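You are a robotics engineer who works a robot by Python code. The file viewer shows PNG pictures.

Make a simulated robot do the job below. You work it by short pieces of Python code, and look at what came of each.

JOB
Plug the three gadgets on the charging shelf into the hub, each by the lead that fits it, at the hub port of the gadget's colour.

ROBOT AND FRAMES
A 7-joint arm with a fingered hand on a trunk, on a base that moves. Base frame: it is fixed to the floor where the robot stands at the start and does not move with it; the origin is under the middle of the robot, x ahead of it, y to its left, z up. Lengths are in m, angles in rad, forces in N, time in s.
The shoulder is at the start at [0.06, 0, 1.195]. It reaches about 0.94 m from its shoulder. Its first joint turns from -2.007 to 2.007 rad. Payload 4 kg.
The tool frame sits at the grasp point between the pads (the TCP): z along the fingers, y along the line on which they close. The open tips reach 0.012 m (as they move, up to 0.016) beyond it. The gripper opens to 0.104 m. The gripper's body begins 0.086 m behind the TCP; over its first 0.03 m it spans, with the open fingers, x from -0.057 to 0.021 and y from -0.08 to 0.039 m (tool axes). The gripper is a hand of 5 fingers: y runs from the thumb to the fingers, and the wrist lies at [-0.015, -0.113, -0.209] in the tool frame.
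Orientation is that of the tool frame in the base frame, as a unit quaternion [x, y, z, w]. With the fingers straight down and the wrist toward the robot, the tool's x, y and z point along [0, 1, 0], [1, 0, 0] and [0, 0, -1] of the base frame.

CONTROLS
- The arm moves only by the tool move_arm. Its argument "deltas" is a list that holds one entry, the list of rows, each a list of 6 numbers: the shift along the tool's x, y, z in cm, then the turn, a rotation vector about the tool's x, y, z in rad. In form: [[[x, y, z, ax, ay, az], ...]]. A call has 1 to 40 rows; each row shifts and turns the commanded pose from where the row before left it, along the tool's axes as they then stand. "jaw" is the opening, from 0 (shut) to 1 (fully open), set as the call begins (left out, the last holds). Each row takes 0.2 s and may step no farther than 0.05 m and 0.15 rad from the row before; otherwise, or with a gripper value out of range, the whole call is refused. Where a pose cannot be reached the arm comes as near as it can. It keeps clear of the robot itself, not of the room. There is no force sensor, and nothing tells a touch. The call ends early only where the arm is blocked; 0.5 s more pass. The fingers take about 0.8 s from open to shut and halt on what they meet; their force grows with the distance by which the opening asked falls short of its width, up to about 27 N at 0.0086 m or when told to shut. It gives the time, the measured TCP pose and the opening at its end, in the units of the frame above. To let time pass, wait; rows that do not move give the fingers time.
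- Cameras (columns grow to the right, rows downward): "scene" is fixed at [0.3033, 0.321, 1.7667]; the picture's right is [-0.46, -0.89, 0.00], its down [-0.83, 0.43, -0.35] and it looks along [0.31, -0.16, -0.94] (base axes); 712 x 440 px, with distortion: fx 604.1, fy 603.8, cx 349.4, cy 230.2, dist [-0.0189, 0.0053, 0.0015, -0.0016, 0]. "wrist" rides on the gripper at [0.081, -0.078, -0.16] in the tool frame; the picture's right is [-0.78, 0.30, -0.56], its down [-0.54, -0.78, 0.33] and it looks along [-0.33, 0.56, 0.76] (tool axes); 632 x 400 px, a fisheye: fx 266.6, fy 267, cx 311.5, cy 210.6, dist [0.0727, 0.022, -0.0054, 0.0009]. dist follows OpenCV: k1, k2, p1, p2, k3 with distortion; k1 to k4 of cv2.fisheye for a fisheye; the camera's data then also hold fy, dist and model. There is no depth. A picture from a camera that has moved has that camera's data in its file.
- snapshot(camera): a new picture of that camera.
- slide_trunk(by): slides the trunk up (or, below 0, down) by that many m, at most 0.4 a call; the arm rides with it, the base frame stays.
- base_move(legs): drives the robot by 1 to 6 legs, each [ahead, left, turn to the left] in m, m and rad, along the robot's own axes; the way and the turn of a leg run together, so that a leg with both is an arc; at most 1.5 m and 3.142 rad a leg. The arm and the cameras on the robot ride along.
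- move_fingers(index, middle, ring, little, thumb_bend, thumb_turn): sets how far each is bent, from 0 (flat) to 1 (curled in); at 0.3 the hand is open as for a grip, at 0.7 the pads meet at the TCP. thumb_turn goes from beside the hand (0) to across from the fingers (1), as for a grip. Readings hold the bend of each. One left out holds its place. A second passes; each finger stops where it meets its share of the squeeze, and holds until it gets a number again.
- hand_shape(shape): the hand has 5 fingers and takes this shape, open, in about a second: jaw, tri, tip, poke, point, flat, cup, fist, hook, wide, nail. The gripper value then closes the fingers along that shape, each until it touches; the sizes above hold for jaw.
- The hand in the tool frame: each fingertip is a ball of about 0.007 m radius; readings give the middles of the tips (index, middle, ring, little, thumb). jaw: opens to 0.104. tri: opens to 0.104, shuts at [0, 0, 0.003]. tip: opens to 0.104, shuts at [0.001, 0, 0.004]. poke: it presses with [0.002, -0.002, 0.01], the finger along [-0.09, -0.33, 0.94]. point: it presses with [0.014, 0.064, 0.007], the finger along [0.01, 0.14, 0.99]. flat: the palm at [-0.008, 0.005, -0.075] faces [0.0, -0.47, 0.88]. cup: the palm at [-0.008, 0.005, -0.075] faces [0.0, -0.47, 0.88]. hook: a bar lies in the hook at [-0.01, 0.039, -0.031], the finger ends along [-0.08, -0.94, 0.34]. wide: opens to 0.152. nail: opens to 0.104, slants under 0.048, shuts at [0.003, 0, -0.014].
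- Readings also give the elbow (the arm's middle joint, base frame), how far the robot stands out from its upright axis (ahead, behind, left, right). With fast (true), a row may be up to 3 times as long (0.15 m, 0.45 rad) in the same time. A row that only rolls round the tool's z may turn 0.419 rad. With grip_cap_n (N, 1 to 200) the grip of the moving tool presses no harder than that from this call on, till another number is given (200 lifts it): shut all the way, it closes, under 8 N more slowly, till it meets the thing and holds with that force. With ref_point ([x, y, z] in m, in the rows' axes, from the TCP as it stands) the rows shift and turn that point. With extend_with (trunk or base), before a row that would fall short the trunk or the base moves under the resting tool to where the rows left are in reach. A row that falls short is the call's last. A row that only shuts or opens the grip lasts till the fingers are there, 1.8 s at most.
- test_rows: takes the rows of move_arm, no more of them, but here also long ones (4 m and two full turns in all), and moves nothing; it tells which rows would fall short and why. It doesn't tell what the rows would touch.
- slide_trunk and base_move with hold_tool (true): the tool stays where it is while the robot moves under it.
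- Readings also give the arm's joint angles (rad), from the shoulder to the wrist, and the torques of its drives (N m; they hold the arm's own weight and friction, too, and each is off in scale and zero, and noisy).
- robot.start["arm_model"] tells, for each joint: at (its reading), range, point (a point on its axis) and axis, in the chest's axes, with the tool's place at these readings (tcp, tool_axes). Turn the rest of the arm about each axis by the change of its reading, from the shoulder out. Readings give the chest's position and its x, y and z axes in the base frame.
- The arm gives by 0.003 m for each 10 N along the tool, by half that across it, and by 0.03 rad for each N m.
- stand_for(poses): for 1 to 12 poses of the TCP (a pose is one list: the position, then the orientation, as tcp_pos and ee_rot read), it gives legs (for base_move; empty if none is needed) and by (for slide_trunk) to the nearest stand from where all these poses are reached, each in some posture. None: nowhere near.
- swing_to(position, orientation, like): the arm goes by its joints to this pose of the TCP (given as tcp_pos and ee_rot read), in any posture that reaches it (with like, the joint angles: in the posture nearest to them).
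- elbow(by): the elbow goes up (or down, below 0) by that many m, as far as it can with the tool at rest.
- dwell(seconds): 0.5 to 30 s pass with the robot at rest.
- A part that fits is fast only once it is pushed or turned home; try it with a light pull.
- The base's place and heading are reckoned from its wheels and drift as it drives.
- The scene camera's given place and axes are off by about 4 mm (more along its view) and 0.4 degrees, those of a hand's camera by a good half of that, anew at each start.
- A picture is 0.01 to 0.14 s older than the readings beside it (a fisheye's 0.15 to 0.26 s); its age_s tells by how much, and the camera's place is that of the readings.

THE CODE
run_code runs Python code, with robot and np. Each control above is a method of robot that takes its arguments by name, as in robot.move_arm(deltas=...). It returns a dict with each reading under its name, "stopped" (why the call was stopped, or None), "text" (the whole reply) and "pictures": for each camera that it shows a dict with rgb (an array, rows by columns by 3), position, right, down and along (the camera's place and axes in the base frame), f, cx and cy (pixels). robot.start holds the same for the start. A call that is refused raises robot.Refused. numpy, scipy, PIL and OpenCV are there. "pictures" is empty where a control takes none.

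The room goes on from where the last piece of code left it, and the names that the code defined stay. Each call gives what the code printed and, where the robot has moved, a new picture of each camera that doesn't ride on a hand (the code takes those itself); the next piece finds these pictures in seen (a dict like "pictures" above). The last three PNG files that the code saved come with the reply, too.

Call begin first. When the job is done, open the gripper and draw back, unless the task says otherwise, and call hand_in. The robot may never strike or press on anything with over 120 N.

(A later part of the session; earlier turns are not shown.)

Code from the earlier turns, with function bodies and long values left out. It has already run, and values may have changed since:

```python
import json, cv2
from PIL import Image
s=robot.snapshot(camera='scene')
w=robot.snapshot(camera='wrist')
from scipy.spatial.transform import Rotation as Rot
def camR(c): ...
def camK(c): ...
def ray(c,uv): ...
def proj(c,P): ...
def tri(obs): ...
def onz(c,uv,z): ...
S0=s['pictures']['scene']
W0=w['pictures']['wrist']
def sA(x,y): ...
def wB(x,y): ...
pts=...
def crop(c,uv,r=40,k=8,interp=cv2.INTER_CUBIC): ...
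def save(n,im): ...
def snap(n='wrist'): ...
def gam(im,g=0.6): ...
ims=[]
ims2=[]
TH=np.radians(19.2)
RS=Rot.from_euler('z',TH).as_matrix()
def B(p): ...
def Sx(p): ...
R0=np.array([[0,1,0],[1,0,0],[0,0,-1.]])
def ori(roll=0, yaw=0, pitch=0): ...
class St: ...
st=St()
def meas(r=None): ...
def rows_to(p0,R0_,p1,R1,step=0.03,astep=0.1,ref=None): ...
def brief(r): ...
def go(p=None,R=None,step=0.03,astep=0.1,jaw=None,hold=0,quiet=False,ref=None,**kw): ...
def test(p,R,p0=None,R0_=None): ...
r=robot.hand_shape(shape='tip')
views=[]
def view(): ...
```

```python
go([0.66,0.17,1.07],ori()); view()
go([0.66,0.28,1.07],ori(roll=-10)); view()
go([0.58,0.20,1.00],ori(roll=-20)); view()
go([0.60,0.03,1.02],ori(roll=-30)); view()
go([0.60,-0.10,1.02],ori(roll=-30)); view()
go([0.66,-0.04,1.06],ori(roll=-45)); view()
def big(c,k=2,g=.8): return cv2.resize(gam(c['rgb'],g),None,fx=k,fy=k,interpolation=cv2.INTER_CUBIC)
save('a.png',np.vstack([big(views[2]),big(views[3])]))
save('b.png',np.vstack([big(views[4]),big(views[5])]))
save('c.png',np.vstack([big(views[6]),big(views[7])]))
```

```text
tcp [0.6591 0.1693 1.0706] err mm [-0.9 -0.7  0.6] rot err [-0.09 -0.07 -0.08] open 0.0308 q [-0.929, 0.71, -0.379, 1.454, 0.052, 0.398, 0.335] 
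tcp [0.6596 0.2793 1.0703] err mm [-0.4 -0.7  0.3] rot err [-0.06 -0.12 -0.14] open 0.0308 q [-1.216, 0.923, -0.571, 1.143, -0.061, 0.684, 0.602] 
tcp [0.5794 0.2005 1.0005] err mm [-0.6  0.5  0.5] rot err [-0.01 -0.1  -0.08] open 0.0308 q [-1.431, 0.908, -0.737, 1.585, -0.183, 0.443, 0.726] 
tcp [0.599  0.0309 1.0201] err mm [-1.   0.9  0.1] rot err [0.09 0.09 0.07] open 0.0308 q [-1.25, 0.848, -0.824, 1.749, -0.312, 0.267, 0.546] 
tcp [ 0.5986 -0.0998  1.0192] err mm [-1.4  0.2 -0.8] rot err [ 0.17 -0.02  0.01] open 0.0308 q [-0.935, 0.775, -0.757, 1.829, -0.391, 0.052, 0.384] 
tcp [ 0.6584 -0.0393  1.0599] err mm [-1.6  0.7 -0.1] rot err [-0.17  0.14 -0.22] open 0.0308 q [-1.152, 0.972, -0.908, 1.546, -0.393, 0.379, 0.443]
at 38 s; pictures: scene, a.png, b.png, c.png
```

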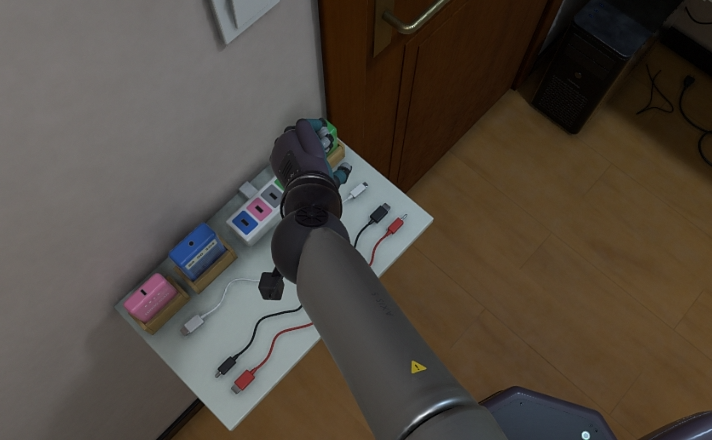

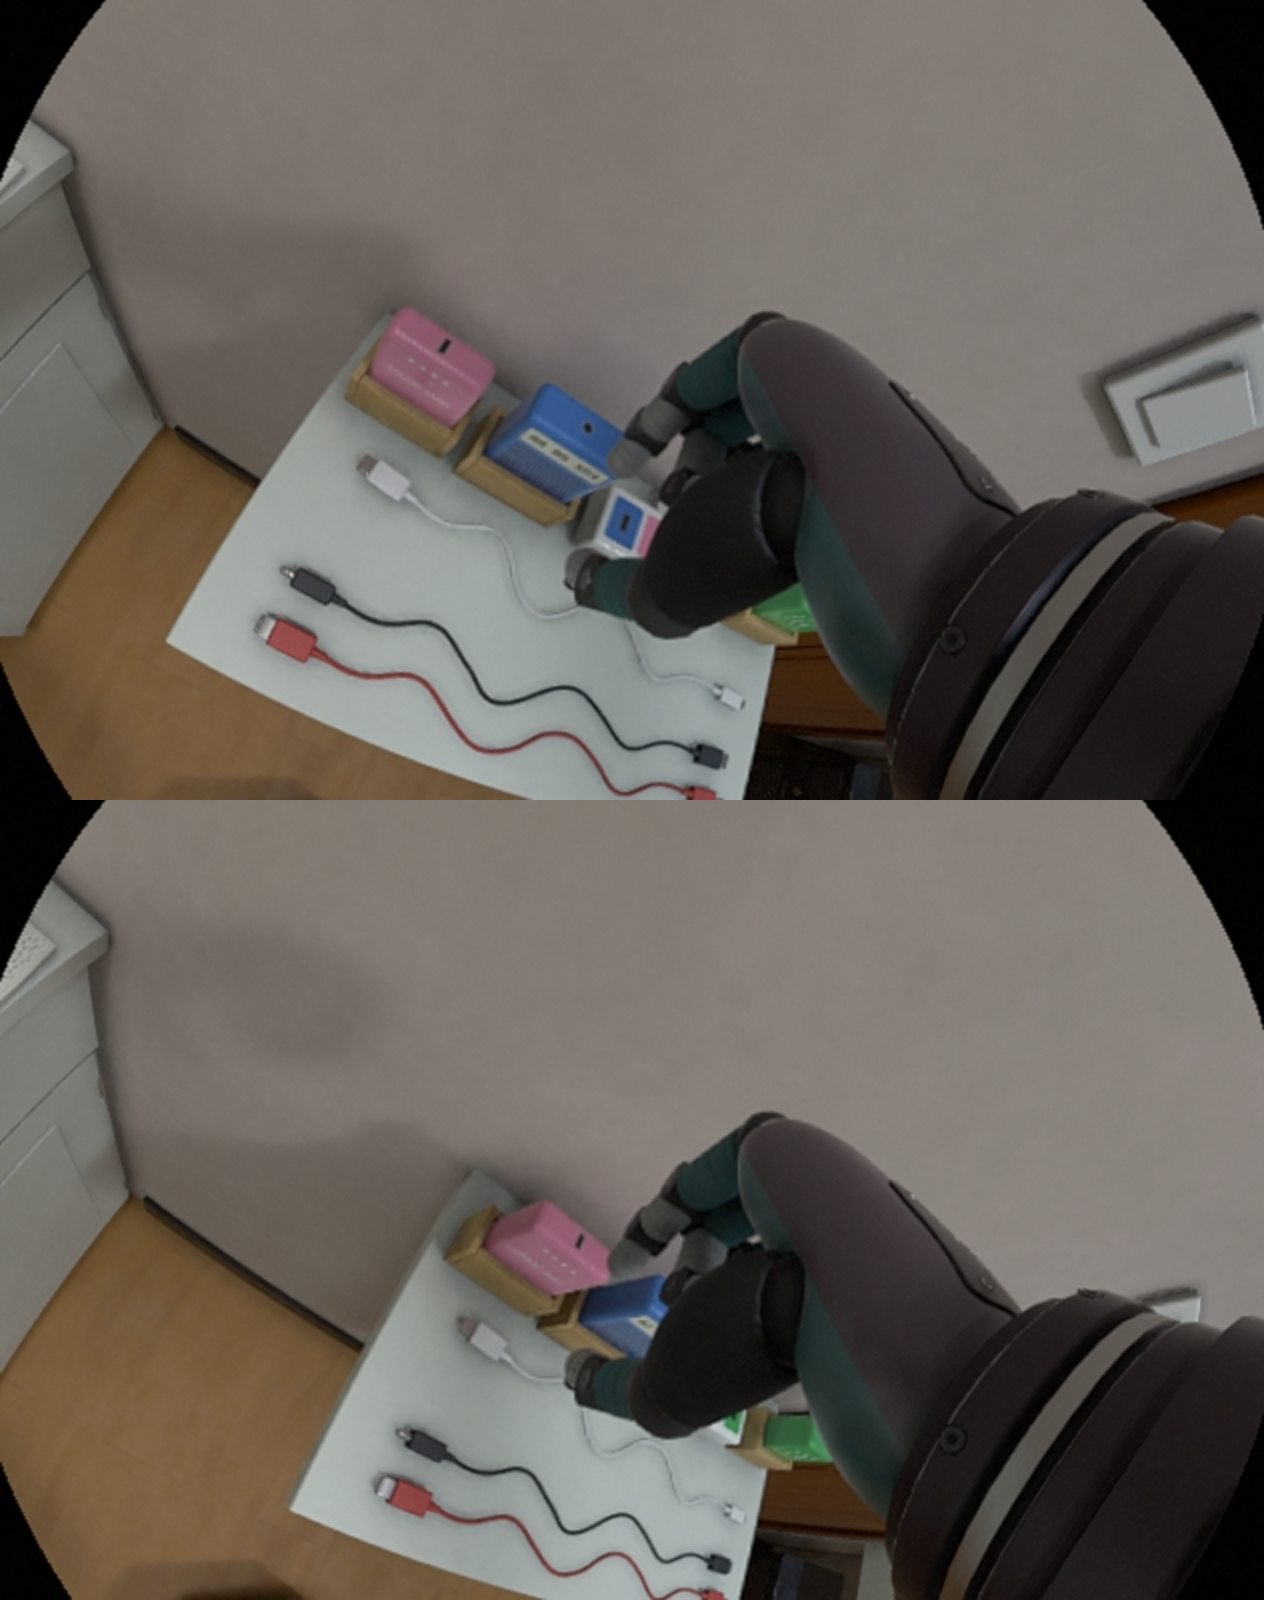

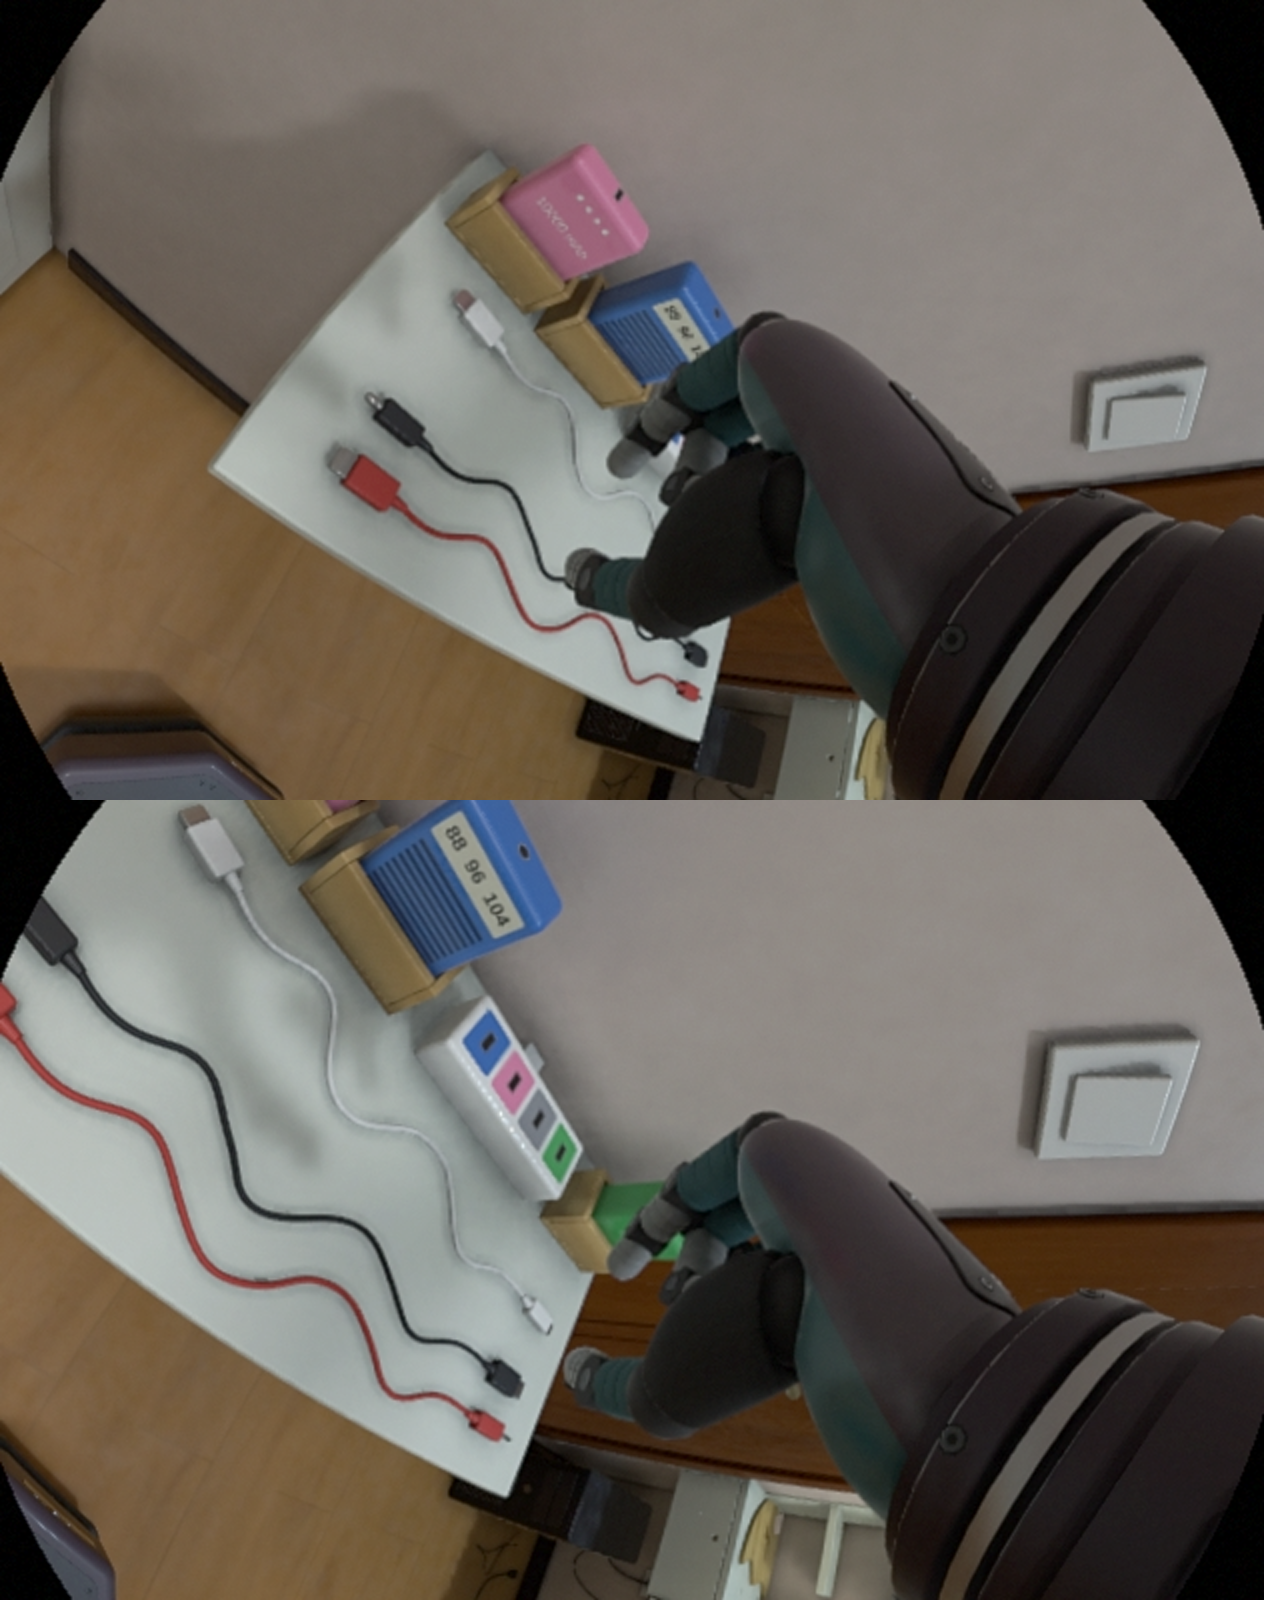

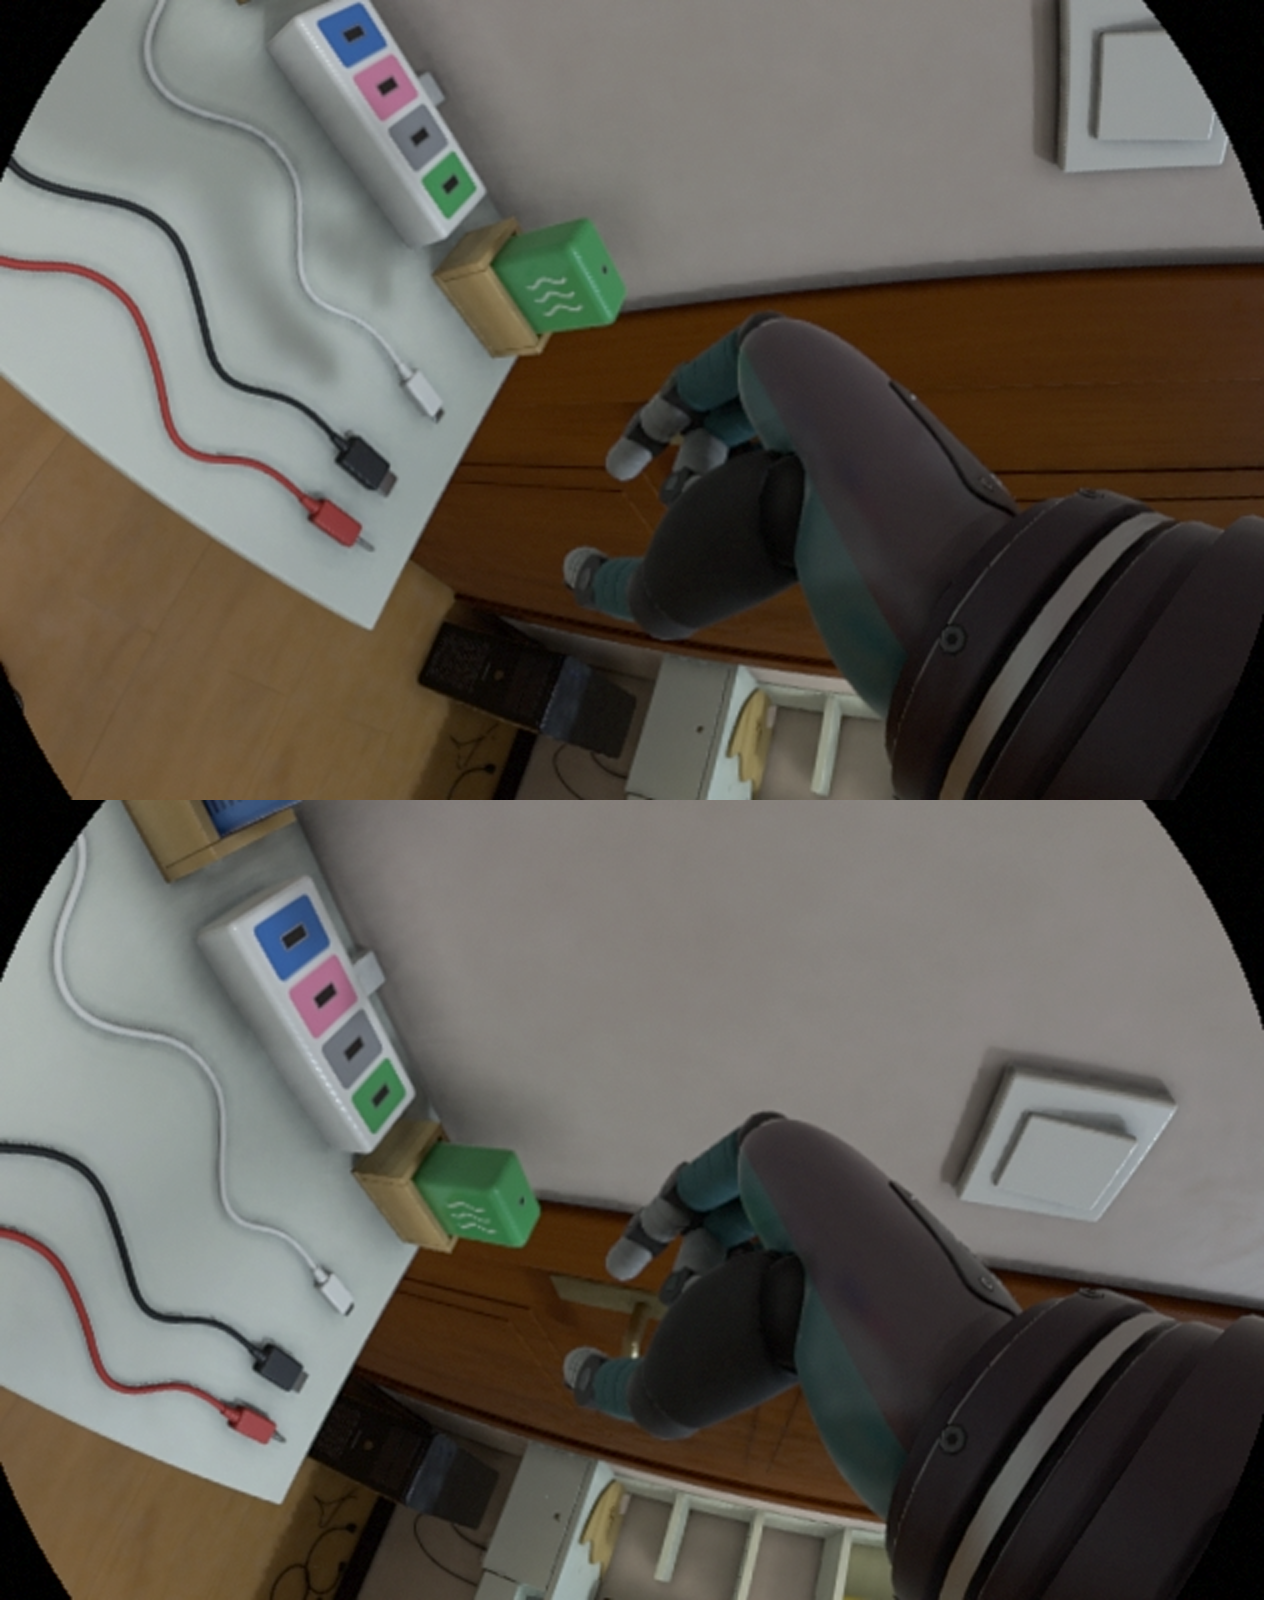

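```python
from scipy.optimize import least_squares
def darkc(c,uv,r=5):
    g=c['rgb'].astype(float).max(2)
    u,v=uv
    for it in range(4):
        x0=int(round(u));y0=int(round(v))
        sub=g[y0-r:y0+r+1,x0-r:x0+r+1]; yy,xx=np.mgrid[y0-r:y0+r+1,x0-r:x0+r+1]
        m=(xx-u)**2+(yy-v)**2<=r*r
        hi=np.percentile(sub[m],75); lo=sub[m].min()
        w=np.clip((hi-0.25*(hi-lo)-sub)/(0.6*(hi-lo)),0,1)*m
        u=(w*xx).sum()/w.sum(); v=(w*yy).sum()/w.sum()
    return np.array([u,v])
man={0:dict(pport=(151,110),bport=(254,167),gport=(567,401),hb=(344,306),hp=(378,330),hgr=(412,354),hg=(447,377),cFR=(466,712),sw1=(882,136)),
1:dict(pport=(287,213),bport=(420,289),hb=(492,417),hp=(527,440),hgr=(561,462),hg=(595,483),cFR=(622,793),cFL=(21,497),sw1=(1060,324),sw2=(1214,251)),
2:dict(pport=(444,346),bport=(587,428),hb=(624,522),cFL=(166,640),sw1=(1143,465)),
3:dict(pport=(580,441),cFL=(291,707),cBL=(474,367)),
4:dict(pport=(619,195),bport=(717,313),cFL=(214,468),cFR=(698,741),cBL=(489,150),sw1=(1092,450),sw2=(1190,438)),
5:dict(bport=(524,51),hb=(488,242),hp=(514,282),hgr=(538,318),hg=(560,353),cFR=(509,696),sw1=(1040,359),sw2=(1160,354)),
6:dict(gport=(604,269),hb=(353,34),hp=(387,86),hgr=(419,136),hg=(450,184),cFR=(371,629),sw1=(1066,172),sw2=(1224,163)),
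7:dict(gport=(521,400),hb=(293,136),hp=(325,195),hgr=(354,248),hg=(380,296),cFR=(279,703),sw1=(960,397),sw2=(1098,420))}
obs=[]
for i,d in man.items():
    for k,uv in d.items():
        uv=np.array(wB(*uv))
        if k[0] in 'h' : uv=darkc(views[i],uv,7 if i>=6 else 5)
        elif k.endswith('port'): uv=darkc(views[i],uv,4)
        obs.append((i,k,uv,1.0 if (k[0]=='h' or k.endswith('port')) else 0.4))
sobs={k:darkc(S0,sA(*pts[k][0]),5 if k[0]=='h' or k=='pport' else 4) for k in ['gport','bport','pport','hb','hp','hgr','hg']}
sobs.update(cFR=np.array(sA(1335,472)),cFL=np.array(sA(524,1318)),cBL=np.array(sA(60,826)))
# nominal mount
for c in views: print(c['R'].T@(c['position']-c['tcp']),(camR(c)@c['R']).ravel())
names=sorted({k for _,k,_,_ in obs})
P0={k:tri([(views[i],uv) for i,kk,uv,_ in obs if kk==k]) for k in names}
for k in names: print(k,Sx(P0[k][0]),np.array(P0[k][1]).tolist())
```

```text
[ 0.0823 -0.0772 -0.1583] [-0.7783  0.2941 -0.5548 -0.5326 -0.7773  0.3351 -0.3327  0.5563  0.7615]
[ 0.082  -0.0789 -0.1594] [-0.7762  0.2974 -0.5558 -0.5361 -0.7752  0.3342 -0.3315  0.5574  0.7613]
[ 0.0801 -0.078  -0.1567] [-0.7757  0.2984 -0.5561 -0.5363 -0.7762  0.3315 -0.3326  0.5553  0.7622]
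[ 0.0841 -0.0779 -0.1587] [-0.7755  0.2982 -0.5565 -0.5359 -0.7769  0.3305 -0.3337  0.5545  0.7623]
[ 0.0812 -0.0788 -0.1589] [-0.7753  0.2996 -0.5561 -0.5372 -0.7756  0.3313 -0.3321  0.5556  0.7622]
[ 0.082  -0.0788 -0.1585] [-0.7761  0.2942 -0.5578 -0.5342 -0.7766  0.3337 -0.3351  0.557   0.7599]
[ 0.082  -0.077  -0.1597] [-0.7759  0.2948 -0.5577 -0.5345 -0.7766  0.3332 -0.335   0.5567  0.7602]
[ 0.0801 -0.0764 -0.1586] [-0.776   0.2938 -0.5581 -0.5354 -0.7746  0.3368 -0.3334  0.5602  0.7583]
bport [0.7374 0.1654 0.989 ] [[0.1, 1.1], [0.0, 1.0], [-0.9, -0.6], [0.4, -0.4], [1.6, -0.9]]
cBL [0.7974 0.3059 0.8757] [[1.4, 0.4], [-1.4, -0.7]]
cFL [0.5393 0.3056 0.8787] [[1.2, 0.8], [-1.1, -0.5], [0.9, 1.3], [-0.9, -2.0]]
cFR [ 0.539  -0.1328  0.8769] [[0.6, 0.3], [-0.7, -0.0], [0.6, 0.0], [-0.3, -0.4], [0.3, -0.1], [-0.5, 0.2]]
gport [ 0.7373 -0.0799  0.9729] [[0.1, 0.7], [0.3, -0.7], [-0.1, -0.2]]
hb [0.7378 0.0824 0.9117] [[0.6, 1.0], [0.3, 0.9], [-0.3, -0.2], [1.5, -0.5], [-0.3, -0.7], [-1.4, -1.7]]
hg [ 0.7381 -0.0074  0.911 ] [[0.5, 0.9], [0.0, 0.6], [1.2, -0.4], [-0.2, -0.7], [-1.0, -1.2]]
hgr [0.7381 0.0225 0.911 ] [[0.5, 0.9], [0.1, 0.7], [1.3, -0.5], [-0.3, -0.6], [-1.1, -1.4]]
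hp [0.7382 0.0525 0.9111] [[0.6, 0.9], [0.2, 0.7], [1.3, -0.5], [-0.3, -0.7], [-1.3, -1.6]]
pport [0.7375 0.2554 0.9776] [[0.1, 0.9], [0.3, 0.9], [-1.2, -1.2], [1.2, 0.7], [0.1, -1.2]]
sw1 [ 0.7909 -0.0906  1.2086] [[1.1, 0.6], [-0.8, 0.9], [0.7, -0.5], [-1.0, 0.4], [0.2, -0.6], [-0.1, -1.2], [1.0, 0.4]]
sw2 [ 0.7931 -0.0928  1.2924] [[-0.2, 1.0], [-0.4, -0.3], [1.7, -0.2], [-0.9, 0.2], [-0.1, -0.2]]
at 38 s; pictures: none, as the robot has not moved
```

```python
def mkcam(c,pos,Rc):
    d=dict(c); d['position']=pos; d['right'],d['down'],d['along']=Rc; return d
Mt=np.mean([c['R'].T@(c['position']-c['tcp']) for c in views],0)
MR=Rot.from_matrix([ (camR(c)@c['R']) for c in views]).mean().as_matrix()
def adj(c,dp,dr,mp=np.zeros(3),mr=np.zeros(3)):
    Rc=Rot.from_rotvec(mr).as_matrix()@camR(c)@Rot.from_rotvec(dr).as_matrix().T
    return mkcam(c,c['position']+dp+camR(c).T@mp,Rc)
def unpack(x):
    P={k:x[3*i:3*i+3] for i,k in enumerate(names)}; o=3*len(names)
    m=x[o:o+6]; sc=x[o+6:o+12]; V=x[o+12:].reshape(-1,6); return P,m,sc,V
def resid(x):
    P,m,sc,V=unpack(x); out=[]
    cs=[adj(views[i],V[i,:3],V[i,3:],m[:3],m[3:]) for i in range(8)]
    for i,k,uv,w in obs: out+=list((proj(cs[i],P[k])-uv)*w/0.2)
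    cS=adj(S0,sc[:3],sc[3:])
    for k,uv in sobs.items(): out+=list((proj(cS,P[k])-uv)/(0.5 if k[0]=='c' else 0.2))
    out+=list(m[:3]/0.0025)+list(m[3:]/0.004)+list(sc[:3]/0.005)+list(sc[3:]/0.007)+list((V[:,:3]/0.0007).ravel())+list((V[:,3:]/0.002).ravel())
    return np.array(out)
x0=np.concatenate([P0[k][0] for k in names]+[np.zeros(12+48)])
sol=least_squares(resid,x0,x_scale=0.001); P,m,sc,V=unpack(sol.x)
print(np.sqrt(np.mean(sol.fun**2)),m,sc);print(V)
for k in names: print(k,Sx(P[k]))
SC=adj(S0,sc[:3],sc[3:])
cv=[adj(views[i],V[i,:3],V[i,3:],m[:3],m[3:]) for i in range(8)]
def scn(c=None):
    c=c or snap('scene'); d=dict(SC); d['rgb']=c['rgb']; return d
def rect(c,ctr,z,half=(0.03,0.03),res=0.0001,grid=0.01,g=0.8):
    # top view: up = +n, left = +l
    hn,hl=half; H=int(round(2*hn/res));W=int(round(2*hl/res))
    nn=ctr[0]+hn-(np.arange(H)+.5)*res; ll=ctr[1]+hl-(np.arange(W)+.5)*res
    Ng,Lg=np.meshgrid(nn,ll,indexing='ij'); Pp=np.stack([Ng.ravel(),Lg.ravel(),np.full(Ng.size,z)],1)@RS.T
    uv=proj(c,Pp).reshape(H,W,2).astype(np.float32)
    im=cv2.remap(gam(c['rgb'],g),uv[...,0],uv[...,1],cv2.INTER_CUBIC)
    if grid:
        for n in np.arange(np.ceil((ctr[0]-hn)/grid),(ctr[0]+hn)/grid)*grid:
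            y=int((ctr[0]+hn-n)/res); cv2.line(im,(0,y),(8,y),(255,255,0),1); cv2.putText(im,'%d'%round(n*1000),(9,y+4),0,0.4,(255,255,0),1)
            for l in np.arange(np.ceil((ctr[1]-hl)/grid),(ctr[1]+hl)/grid)*grid:
                x=int((ctr[1]+hl-l)/res); cv2.circle(im,(x,y),1,(0,255,255),-1)
        for l in np.arange(np.ceil((ctr[1]-hl)/grid),(ctr[1]+hl)/grid)*grid:
            x=int((ctr[1]+hl-l)/res); cv2.line(im,(x,0),(x,8),(255,255,0),1); cv2.putText(im,'%d'%round(l*1000),(x-12,20),0,0.4,(255,255,0),1)
    return im
save('a.png',np.hstack([rect(cv[2],(0.635,0.25),0.884,(0.09,0.04),0.00015),rect(cv[4],(0.635,0.25),0.884,(0.09,0.04),0.00015)]))
save('b.png',np.hstack([rect(cv[0],(0.61,-0.085),0.884,(0.07,0.04),0.00015),rect(cv[6],(0.61,-0.085),0.884,(0.07,0.04),0.00015)]))
```

```text
0.5959702881749847 [ 0.0017  0.0004  0.      0.0021 -0.0023  0.002 ] [-0.0019  0.003   0.0028  0.0063 -0.0017  0.0016]
[[-0.0001 -0.0004  0.0003 -0.002  -0.0006  0.    ]
 [ 0.0004 -0.0004 -0.0009 -0.0005  0.0004 -0.0005]
 [-0.0006  0.0011  0.0005  0.0011 -0.0002  0.0008]
 [-0.     -0.0007  0.0003 -0.0022 -0.0004 -0.001 ]
 [ 0.0004  0.0002 -0.0001  0.002   0.0014 -0.0005]
 [ 0.0008 -0.0001  0.     -0.0002 -0.002  -0.001 ]
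 [ 0.0002  0.      0.0001 -0.0012  0.0012  0.0009]
 [-0.001   0.0002 -0.0002  0.0018  0.0007  0.0011]]
bport [0.7382 0.163  0.9891]
cBL [0.7958 0.3029 0.8783]
cFL [0.539  0.3028 0.8791]
cFR [ 0.5388 -0.1359  0.8781]
gport [ 0.7386 -0.0832  0.973 ]
hb [0.7384 0.0799 0.9119]
hg [ 0.7384 -0.0101  0.9119]
hgr [0.7383 0.0199 0.9118]
hp [0.7383 0.0499 0.9119]
pport [0.7378 0.2527 0.9776]
sw1 [ 0.7908 -0.0918  1.21  ]
sw2 [ 0.7907 -0.0911  1.2926]
at 38 s; pictures: a.png, b.png
```

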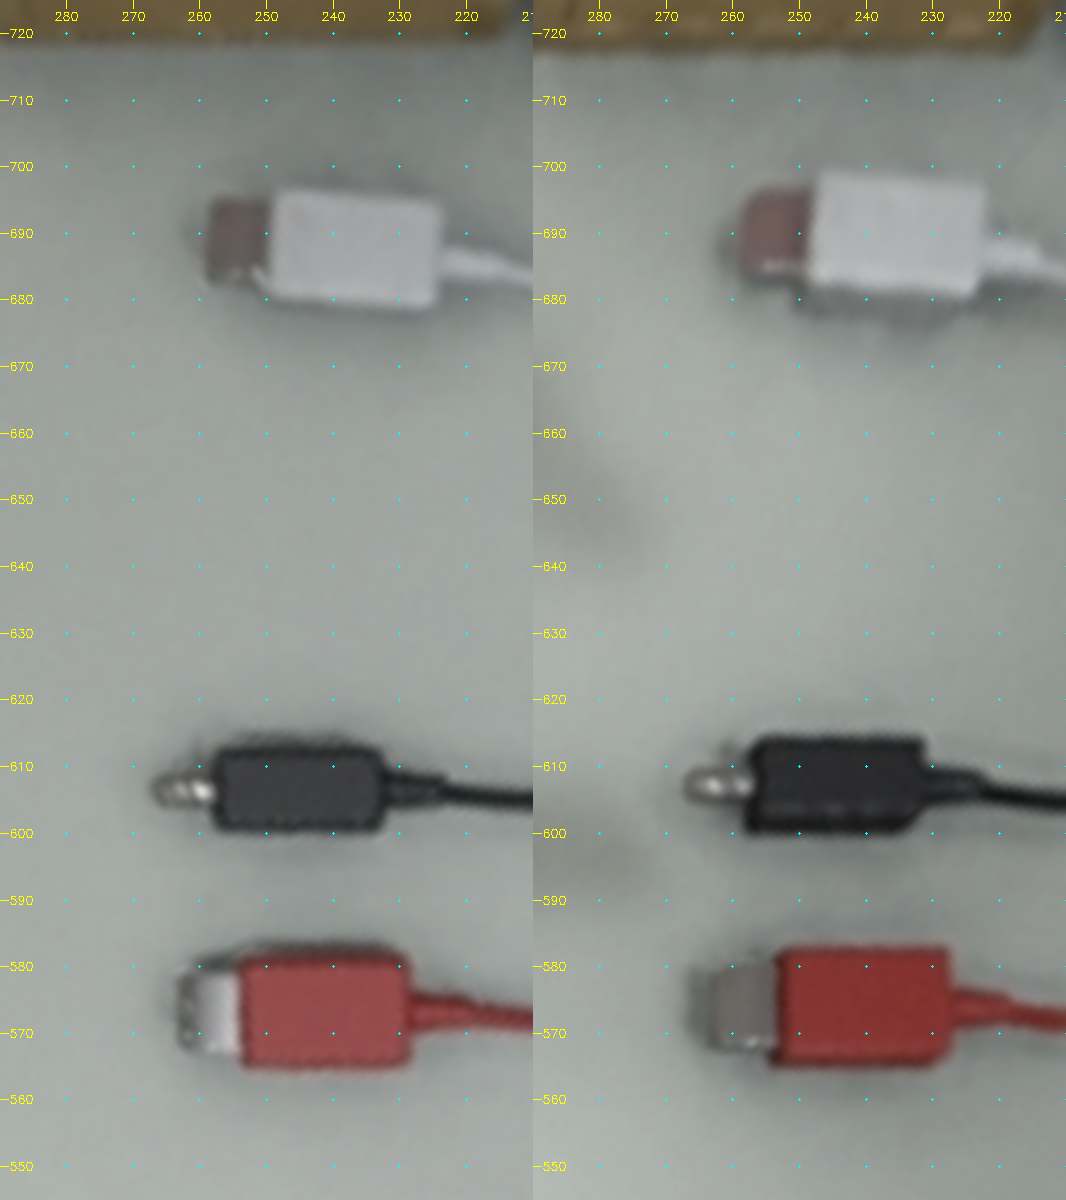

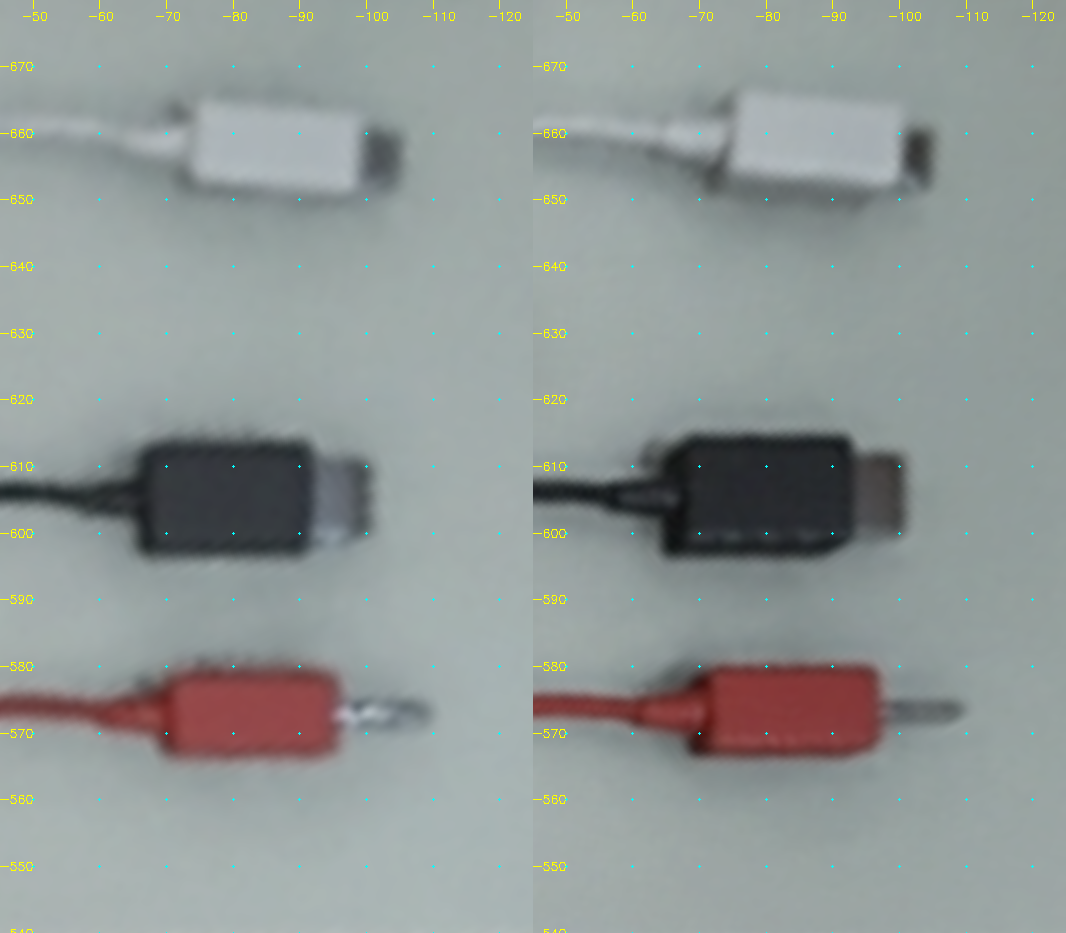

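```python
print(Sx(SC['position']))
go([0.55,0.10,1.15],ori())
for p,R in [([0.55,0.16,1.35],ori(pitch=80)),([0.52,0.20,1.35],ori(pitch=90,yaw=30)),([0.55,0.16,1.30],ori(pitch=60))]:
    print(test(p,R))
```

```text
[0.3912 0.2069 1.7695]
tcp [0.5484 0.1019 1.1506] err mm [-1.6  1.9  0.6] rot err [ 0.07 -0.09  0.08] open 0.0308 q [-1.044, 0.283, -0.515, 1.841, -0.038, 0.421, 0.284] 
every row is in reach
fingertips at the last pose, as now bent (base frame): [[0.473, 0.334, 1.371], [0.424, 0.308, 1.354], [0.422, 0.29, 1.352], [0.419, 0.277, 1.353], [0.465, 0.331, 1.326]]
every row is in reach
fingertips at the last pose, as now bent (base frame): [[0.427, 0.363, 1.372], [0.401, 0.318, 1.346], [0.407, 0.302, 1.343], [0.411, 0.289, 1.342], [0.426, 0.362, 1.326]]
every row is in reach
fingertips at the last pose, as now bent (base frame): [[0.479, 0.337, 1.317], [0.428, 0.309, 1.32], [0.426, 0.292, 1.321], [0.423, 0.279, 1.324], [0.457, 0.329, 1.277]]
at 40 s; pictures: scene
```

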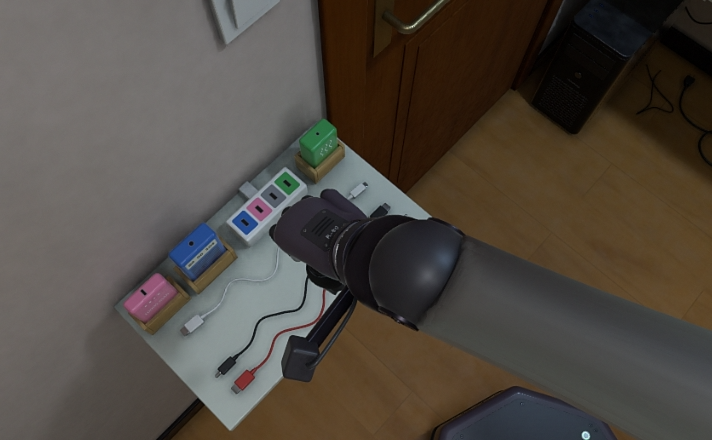

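```python
go([0.55,0.16,1.30],ori(pitch=40),jaw=0.16)
go([0.54,0.19,1.42],ori(pitch=95))
def toolrect(c,plane='xz',off=0.0,ar=(-0.09,0.12),zr=(-0.2,0.03),res=0.00025,pose=None):
    p,R=pose or meas()
    a=np.arange(ar[0],ar[1],res); z=np.arange(zr[0],zr[1],res); A,Z=np.meshgrid(a,z)
    T=np.stack([A.ravel(),np.full(A.size,off),Z.ravel()],1) if plane=='xz' else np.stack([np.full(A.size,off),A.ravel(),Z.ravel()],1)
    uv=proj(c,p+T@R.T).reshape(A.shape+(2,)).astype(np.float32)
    im=cv2.remap(gam(c['rgb'],0.6),uv[...,0],uv[...,1],cv2.INTER_CUBIC)
    for aa in np.arange(np.ceil(ar[0]/0.02),ar[1]/0.02)*0.02:
        x=int((aa-ar[0])/res); cv2.putText(im,'%d'%round(aa*1000),(x-10,12),0,0.4,(255,255,0),1)
        for zz in np.arange(np.ceil(zr[0]/0.02),zr[1]/0.02)*0.02:
            y=int((zz-zr[0])/res); cv2.circle(im,(x,y),2,(0,255,255),-1)
            if aa<ar[0]+0.02: cv2.putText(im,'%d'%round(zz*1000),(0,y+4),0,0.4,(255,255,0),1)
    return im
robot.dwell(seconds=0.5)
c=scn(); p,R=meas(); print('cam in tool',R.T@(c['position']-p)); save('a.png',toolrect(c,'xz',0.01))
print(st.last['fingertips'],st.last['bend'])
Rr=st.R@Rot.from_euler('z',80,degrees=True).as_matrix()
print(test([0.54,0.19,1.42],Rr))
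Rr2=st.R@Rot.from_euler('z',-80,degrees=True).as_matrix()
print(test([0.54,0.19,1.42],Rr2))
```

```text
tcp [0.5487 0.1615 1.2999] err mm [-1.3  1.5 -0.1] rot err [-0.14  0.01 -0.01] open 0.0166 q [-1.981, 0.019, -1.11, 2.03, -1.902, 0.548, 2.105] 
tcp [0.5393 0.1907 1.4187] err mm [-0.7  0.7 -1.3] rot err [ 0.2  -0.03 -0.17] open 0.0166 q [-1.578, 0.342, -0.73, 2.077, -2.587, 1.506, 2.901] 
cam in tool [ 0.0169  0.3624 -0.1169]
[[-0.0004, 0.016, 0.0041], [-0.0095, -0.0049, -0.0469], [-0.0249, -0.0077, -0.0548], [-0.036, -0.0085, -0.0615], [-0.0005, -0.0167, 0.003]] [0.62, 0.93, 0.95, 0.96, 0.63, 1.0]
would fall short: row 8, 9, 10 (row 8: joint 6, 7 at its end (1 is at the shoulder); short by 0.001 m and 0.122 rad; another posture of the arm reaches the last pose; with extend_with the robot looks for a place from which the rows are in reach)
fingertips at the last pose, as now bent (base frame): [[0.455, 0.343, 1.423], [0.402, 0.344, 1.406], [0.396, 0.342, 1.389], [0.392, 0.34, 1.378], [0.444, 0.374, 1.417]]
would fall short: row 4, 5, 6, 7, 8, 9, 10 (row 4: the arm would meet the robot's body; short by 0.0 m and 0.14 rad; another posture of the arm reaches the last pose; with extend_with the robot looks for a place from which the rows are in reach)
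fingertips at the last pose, as now bent (base frame): [[0.445, 0.373, 1.423], [0.403, 0.336, 1.424], [0.397, 0.328, 1.438], [0.391, 0.323, 1.448], [0.455, 0.342, 1.417]]
at 45 s; pictures: scene, a.png
```

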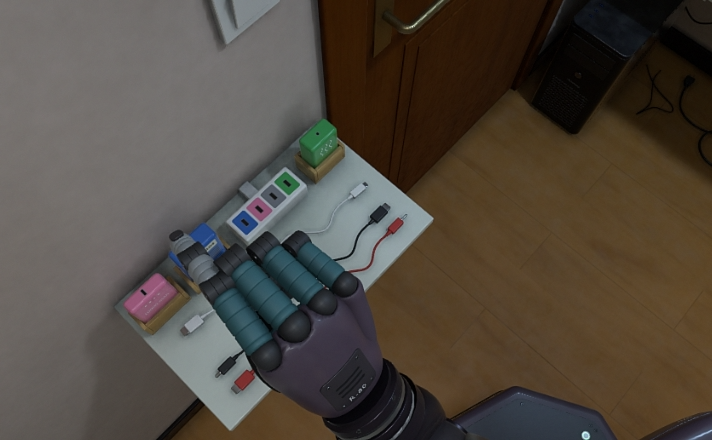

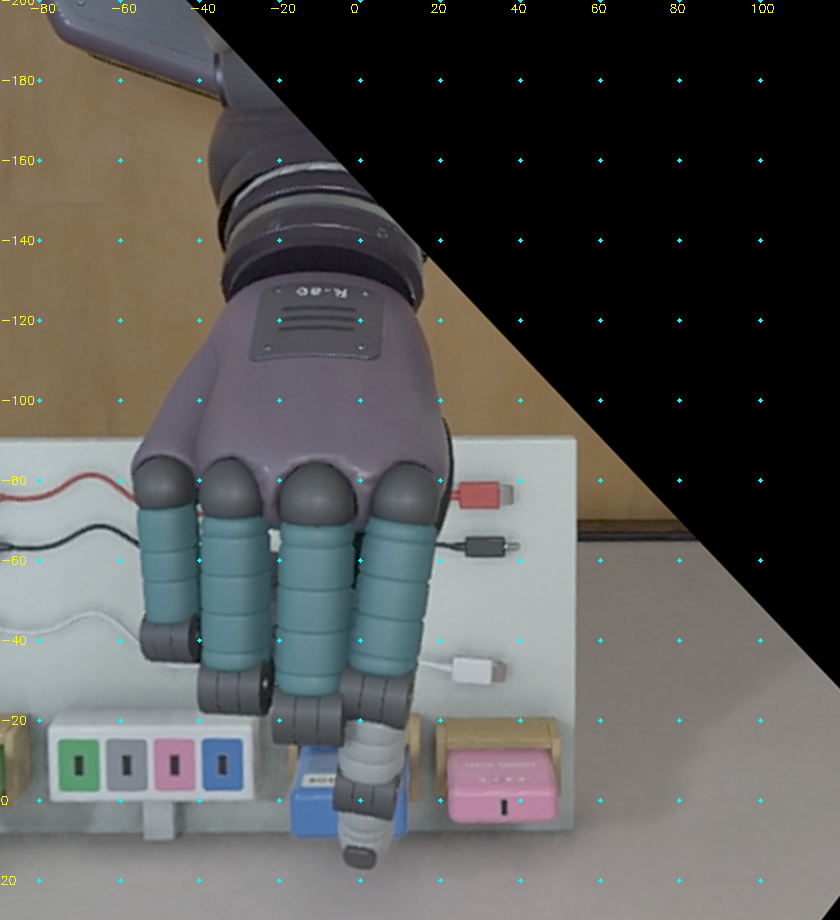

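```python
go([0.55,0.16,1.30],ori(pitch=40))
go([0.55,0.10,1.15],ori())
def look():
    robot.dwell(seconds=0.5)
    c=dict(robot.snapshot(camera='wrist')['pictures']['wrist']); c['tcp'],c['R']=meas(); c['tips']=np.array(st.last['fingertips'])
    c=adj(c,np.zeros(3),np.zeros(3),m[:3],m[3:]); c['cmd']=(st.p.copy(),st.R.copy()); return c
go([0.64,0.10,1.06],ori(roll=-30))
go([0.63,0.13,0.95],ori(roll=-40)); cA=look()
go([0.63,0.13,1.00],ori(roll=-40))
go([0.62,-0.06,1.00],ori(roll=-40))
go([0.62,-0.15,0.94],ori(roll=-40)); cB=look()
save('a.png',big(cA)); save('b.png',big(cB))
```

```text
tcp [0.5485 0.1615 1.2995] err mm [-1.5  1.5 -0.5] rot err [0.05 0.05 0.22] open 0.0166 q [-1.564, 0.007, -0.684, 2.033, -1.909, 0.559, 2.101] 
tcp [0.5482 0.1009 1.1499] err mm [-1.8  0.9 -0.1] rot err [ 0.11 -0.35 -0.08] open 0.0166 q [-0.89, 0.262, -0.332, 1.841, -0.178, 0.424, 0.403] 
tcp [0.6392 0.1001 1.0598] err mm [-0.8  0.1 -0.2] rot err [ 0.12 -0.19 -0.02] open 0.0166 q [-1.166, 0.808, -0.621, 1.494, -0.483, 0.548, 0.663] 
tcp [0.6285 0.1296 0.9499] err mm [-1.5 -0.4 -0.1] rot err [-0.09  0.02 -0.14] open 0.0166 q [-1.299, 1.152, -0.695, 1.395, -0.515, 0.576, 0.876] 
tcp [0.629  0.1303 0.9985] err mm [-1.   0.3 -1.5] rot err [-0.11 -0.07  0.06] open 0.0166 q [-1.3, 1.04, -0.695, 1.415, -0.522, 0.625, 0.801] 
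tcp [ 0.6212 -0.0607  1.0002] err mm [ 1.2 -0.7  0.2] rot err [-0.09  0.02 -0.14] open 0.0166 q [-1.131, 0.984, -0.862, 1.724, -0.63, 0.178, 0.761] 
tcp [ 0.6194 -0.1507  0.9402] err mm [-0.6 -0.7  0.2] rot err [-0.09  0.02 -0.14] open 0.0166 q [-0.995, 1.211, -0.948, 1.724, -0.585, -0.108, 0.796]
at 58 s; pictures: scene, a.png, b.png
```

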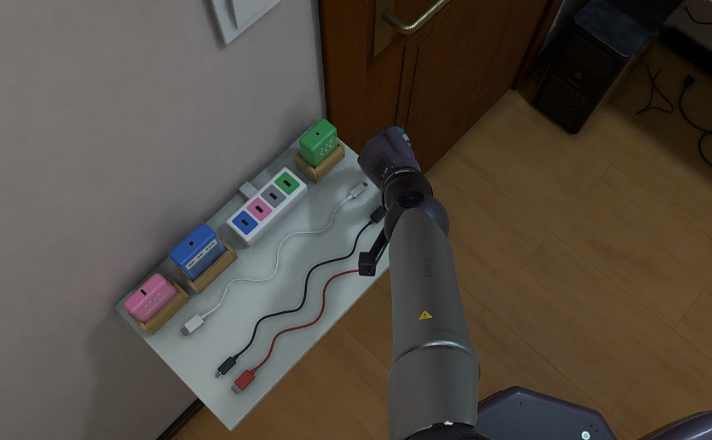

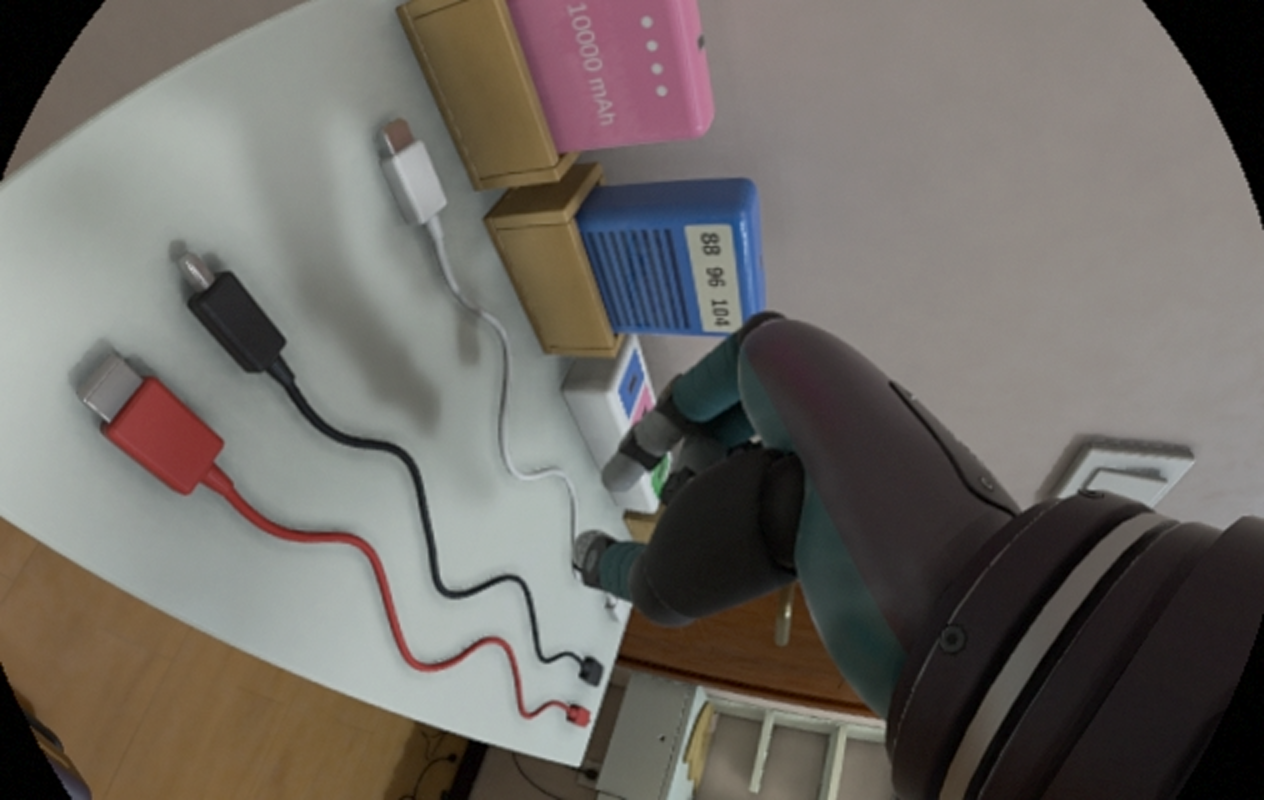

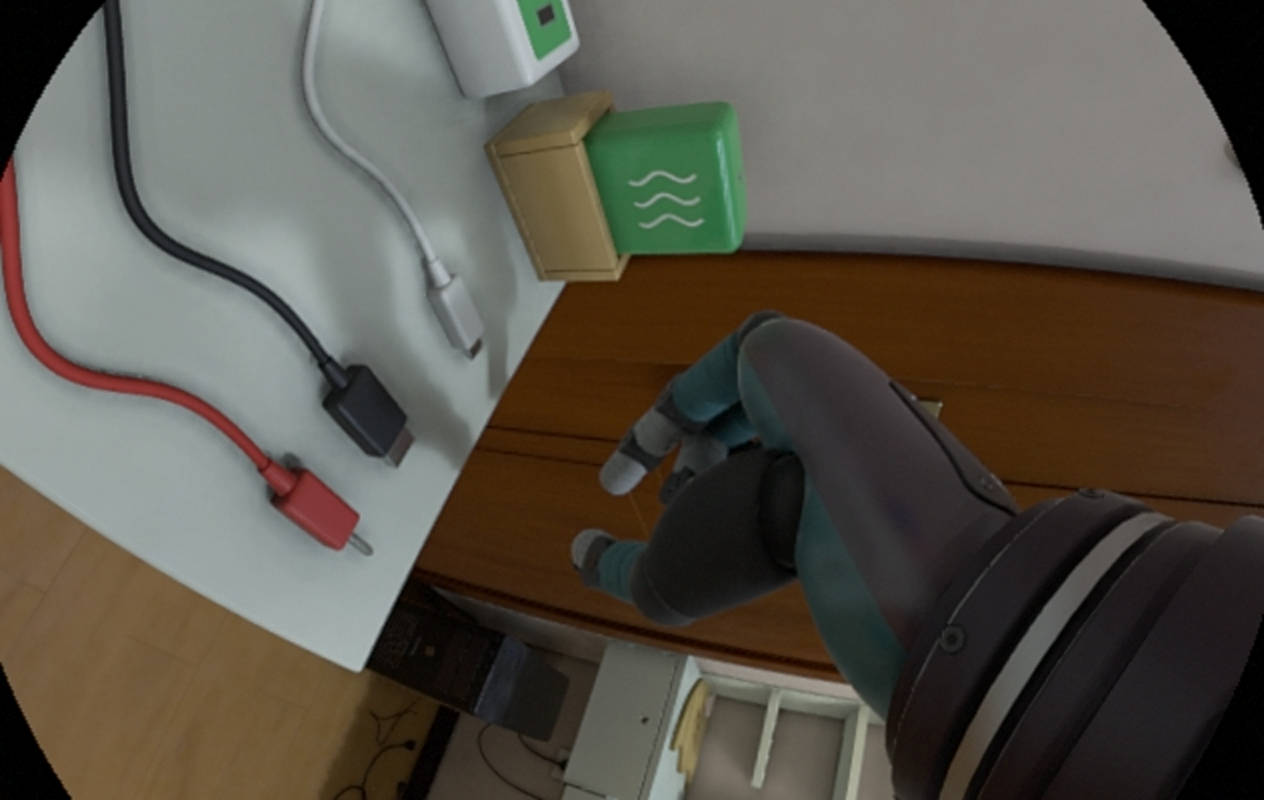

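```python
ZT=0.8783
# plug frame: x = axis to the tip (origin at body's front face), y = width, z = thickness
DIM={'A':dict(L=.025,W=.016,T=.009,tip=('box',.010,.012,.0045)),
     'C':dict(L=.025,W=.012,T=.009,tip=('box',.007,.0083,.0025)),
     'B':dict(L=.025,W=.012,T=.009,tip=('cyl',.0095,.0055)),
     'b':dict(L=.025,W=.012,T=.009,tip=('cyl',.013,.0035))}
def box_edges(x0,x1,w,t,cam=None):
    V=np.array([[x,y,z] for x in(x0,x1) for y in(-w/2,w/2) for z in(-t/2,t/2)])
    faces={(0,-1):[0,1,3,2],(0,1):[4,5,7,6],(1,-1):[0,1,5,4],(1,1):[2,3,7,6],(2,-1):[0,2,6,4],(2,1):[1,3,7,5]}
    E=set()
    for (ax,sg),f in faces.items():
        if cam is None or sg*(cam[ax]-V[f[0],ax])>0:
            for i in range(4): E.add(tuple(sorted((f[i],f[(i+1)%4]))))
    return [np.linspace(V[a],V[b],6) for a,b in E]
def cyl_edges(x0,x1,d,cam):
    th=np.linspace(0,2*np.pi,25); r=d/2
    out=[np.stack([np.full(25,x),r*np.cos(th),r*np.sin(th)],1) for x in (x0,x1)]
    a=np.arctan2(cam[2],cam[1])
    for s_ in (1,-1):
        y,z=r*np.cos(a+s_*np.pi/2),r*np.sin(a+s_*np.pi/2); out.append(np.linspace([x0,y,z],[x1,y,z],4))
    return out
def plug_lines(kind,p,R,c):
    D=DIM[kind]; cam=R.T@(c['position']-p)
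    L=box_edges(-D['L'],0,D['W'],D['T'],cam); t=D['tip']
    L+=box_edges(0,t[1],t[2],t[3],cam) if t[0]=='box' else cyl_edges(0,t[1],t[2],cam)
    return [p+l@R.T for l in L]
def overlay(c,ctr,lines=(),r=40,k=8,g=0.7,pts_=(),both=False,ticks=True):
    uv=proj(c,ctr) if len(ctr)==3 else ctr
    im,(x0,y0,k)=crop(c,uv,r,k); im=np.ascontiguousarray(gam(im,g)); raw=im.copy()
    f=lambda q:(((np.atleast_2d(q)-[x0,y0]+.5)*k-.5)*16).astype(np.int32)
    for l in lines:
        col=(0,255,0)
        if isinstance(l,tuple): l,col=l
        cv2.polylines(im,[f(proj(c,l))],False,col,1,cv2.LINE_AA,4)
    for q in pts_: cv2.circle(im,tuple(map(int,f(proj(c,q))[0])),32,(255,0,0),-1,cv2.LINE_AA,4)
    if ticks:
        for I in (im,raw):
            for x in range((x0//10+1)*10,x0+I.shape[1]//k,10):
                X=int((x-x0+.5)*k-.5); cv2.line(I,(X,0),(X,6),(255,255,0),1); cv2.putText(I,str(x),(X-12,17),0,0.35,(255,255,0),1)
            for y in range((y0//10+1)*10,y0+I.shape[0]//k,10):
                Y=int((y-y0+.5)*k-.5); cv2.line(I,(0,Y),(6,Y),(255,255,0),1); cv2.putText(I,str(y),(8,Y+4),0,0.35,(255,255,0),1)
    return np.hstack([raw,im]) if both else im
def flat(n,l,hd,kind='A'):
    # hd: heading of the tip direction in the shelf frame, deg from +n toward +l
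    return B([n,l,ZT+DIM[kind]['T']/2]),RS@Rot.from_euler('z',hd,degrees=True).as_matrix()
plugs={'wA':('A',.6887,.2495,85.5),'kB':('B',.6065,.2575,90),'rA':('A',.573,.2535,90),
       'wC':('C',.6565,-.0985,-94),'kA':('A',.6052,-.0912,-90),'rb':('b',.573,-.0955,-90)}
def showp(c,name,**kw):
    kind,n,l,hd=plugs[name]; p,R=flat(n,l,hd,kind); return overlay(c,p-R[:,0]*0.008,plug_lines(kind,p,R,c),**kw)
save('a.png',np.vstack([np.hstack([showp(cA,k,r=48,k=5) for k in ['wA','kB','rA']]),np.hstack([showp(cB,k,r=48,k=5) for k in ['wC','kA','rb']])]))
save('b.png',np.vstack([np.hstack([showp(cv[2],k,r=24,k=10) for k in ['wA','kB','rA']]),np.hstack([showp(cv[6],k,r=24,k=10) for k in ['wC','kA','rb']])]))
```

```text
at 58 s; pictures: a.png, b.png
```

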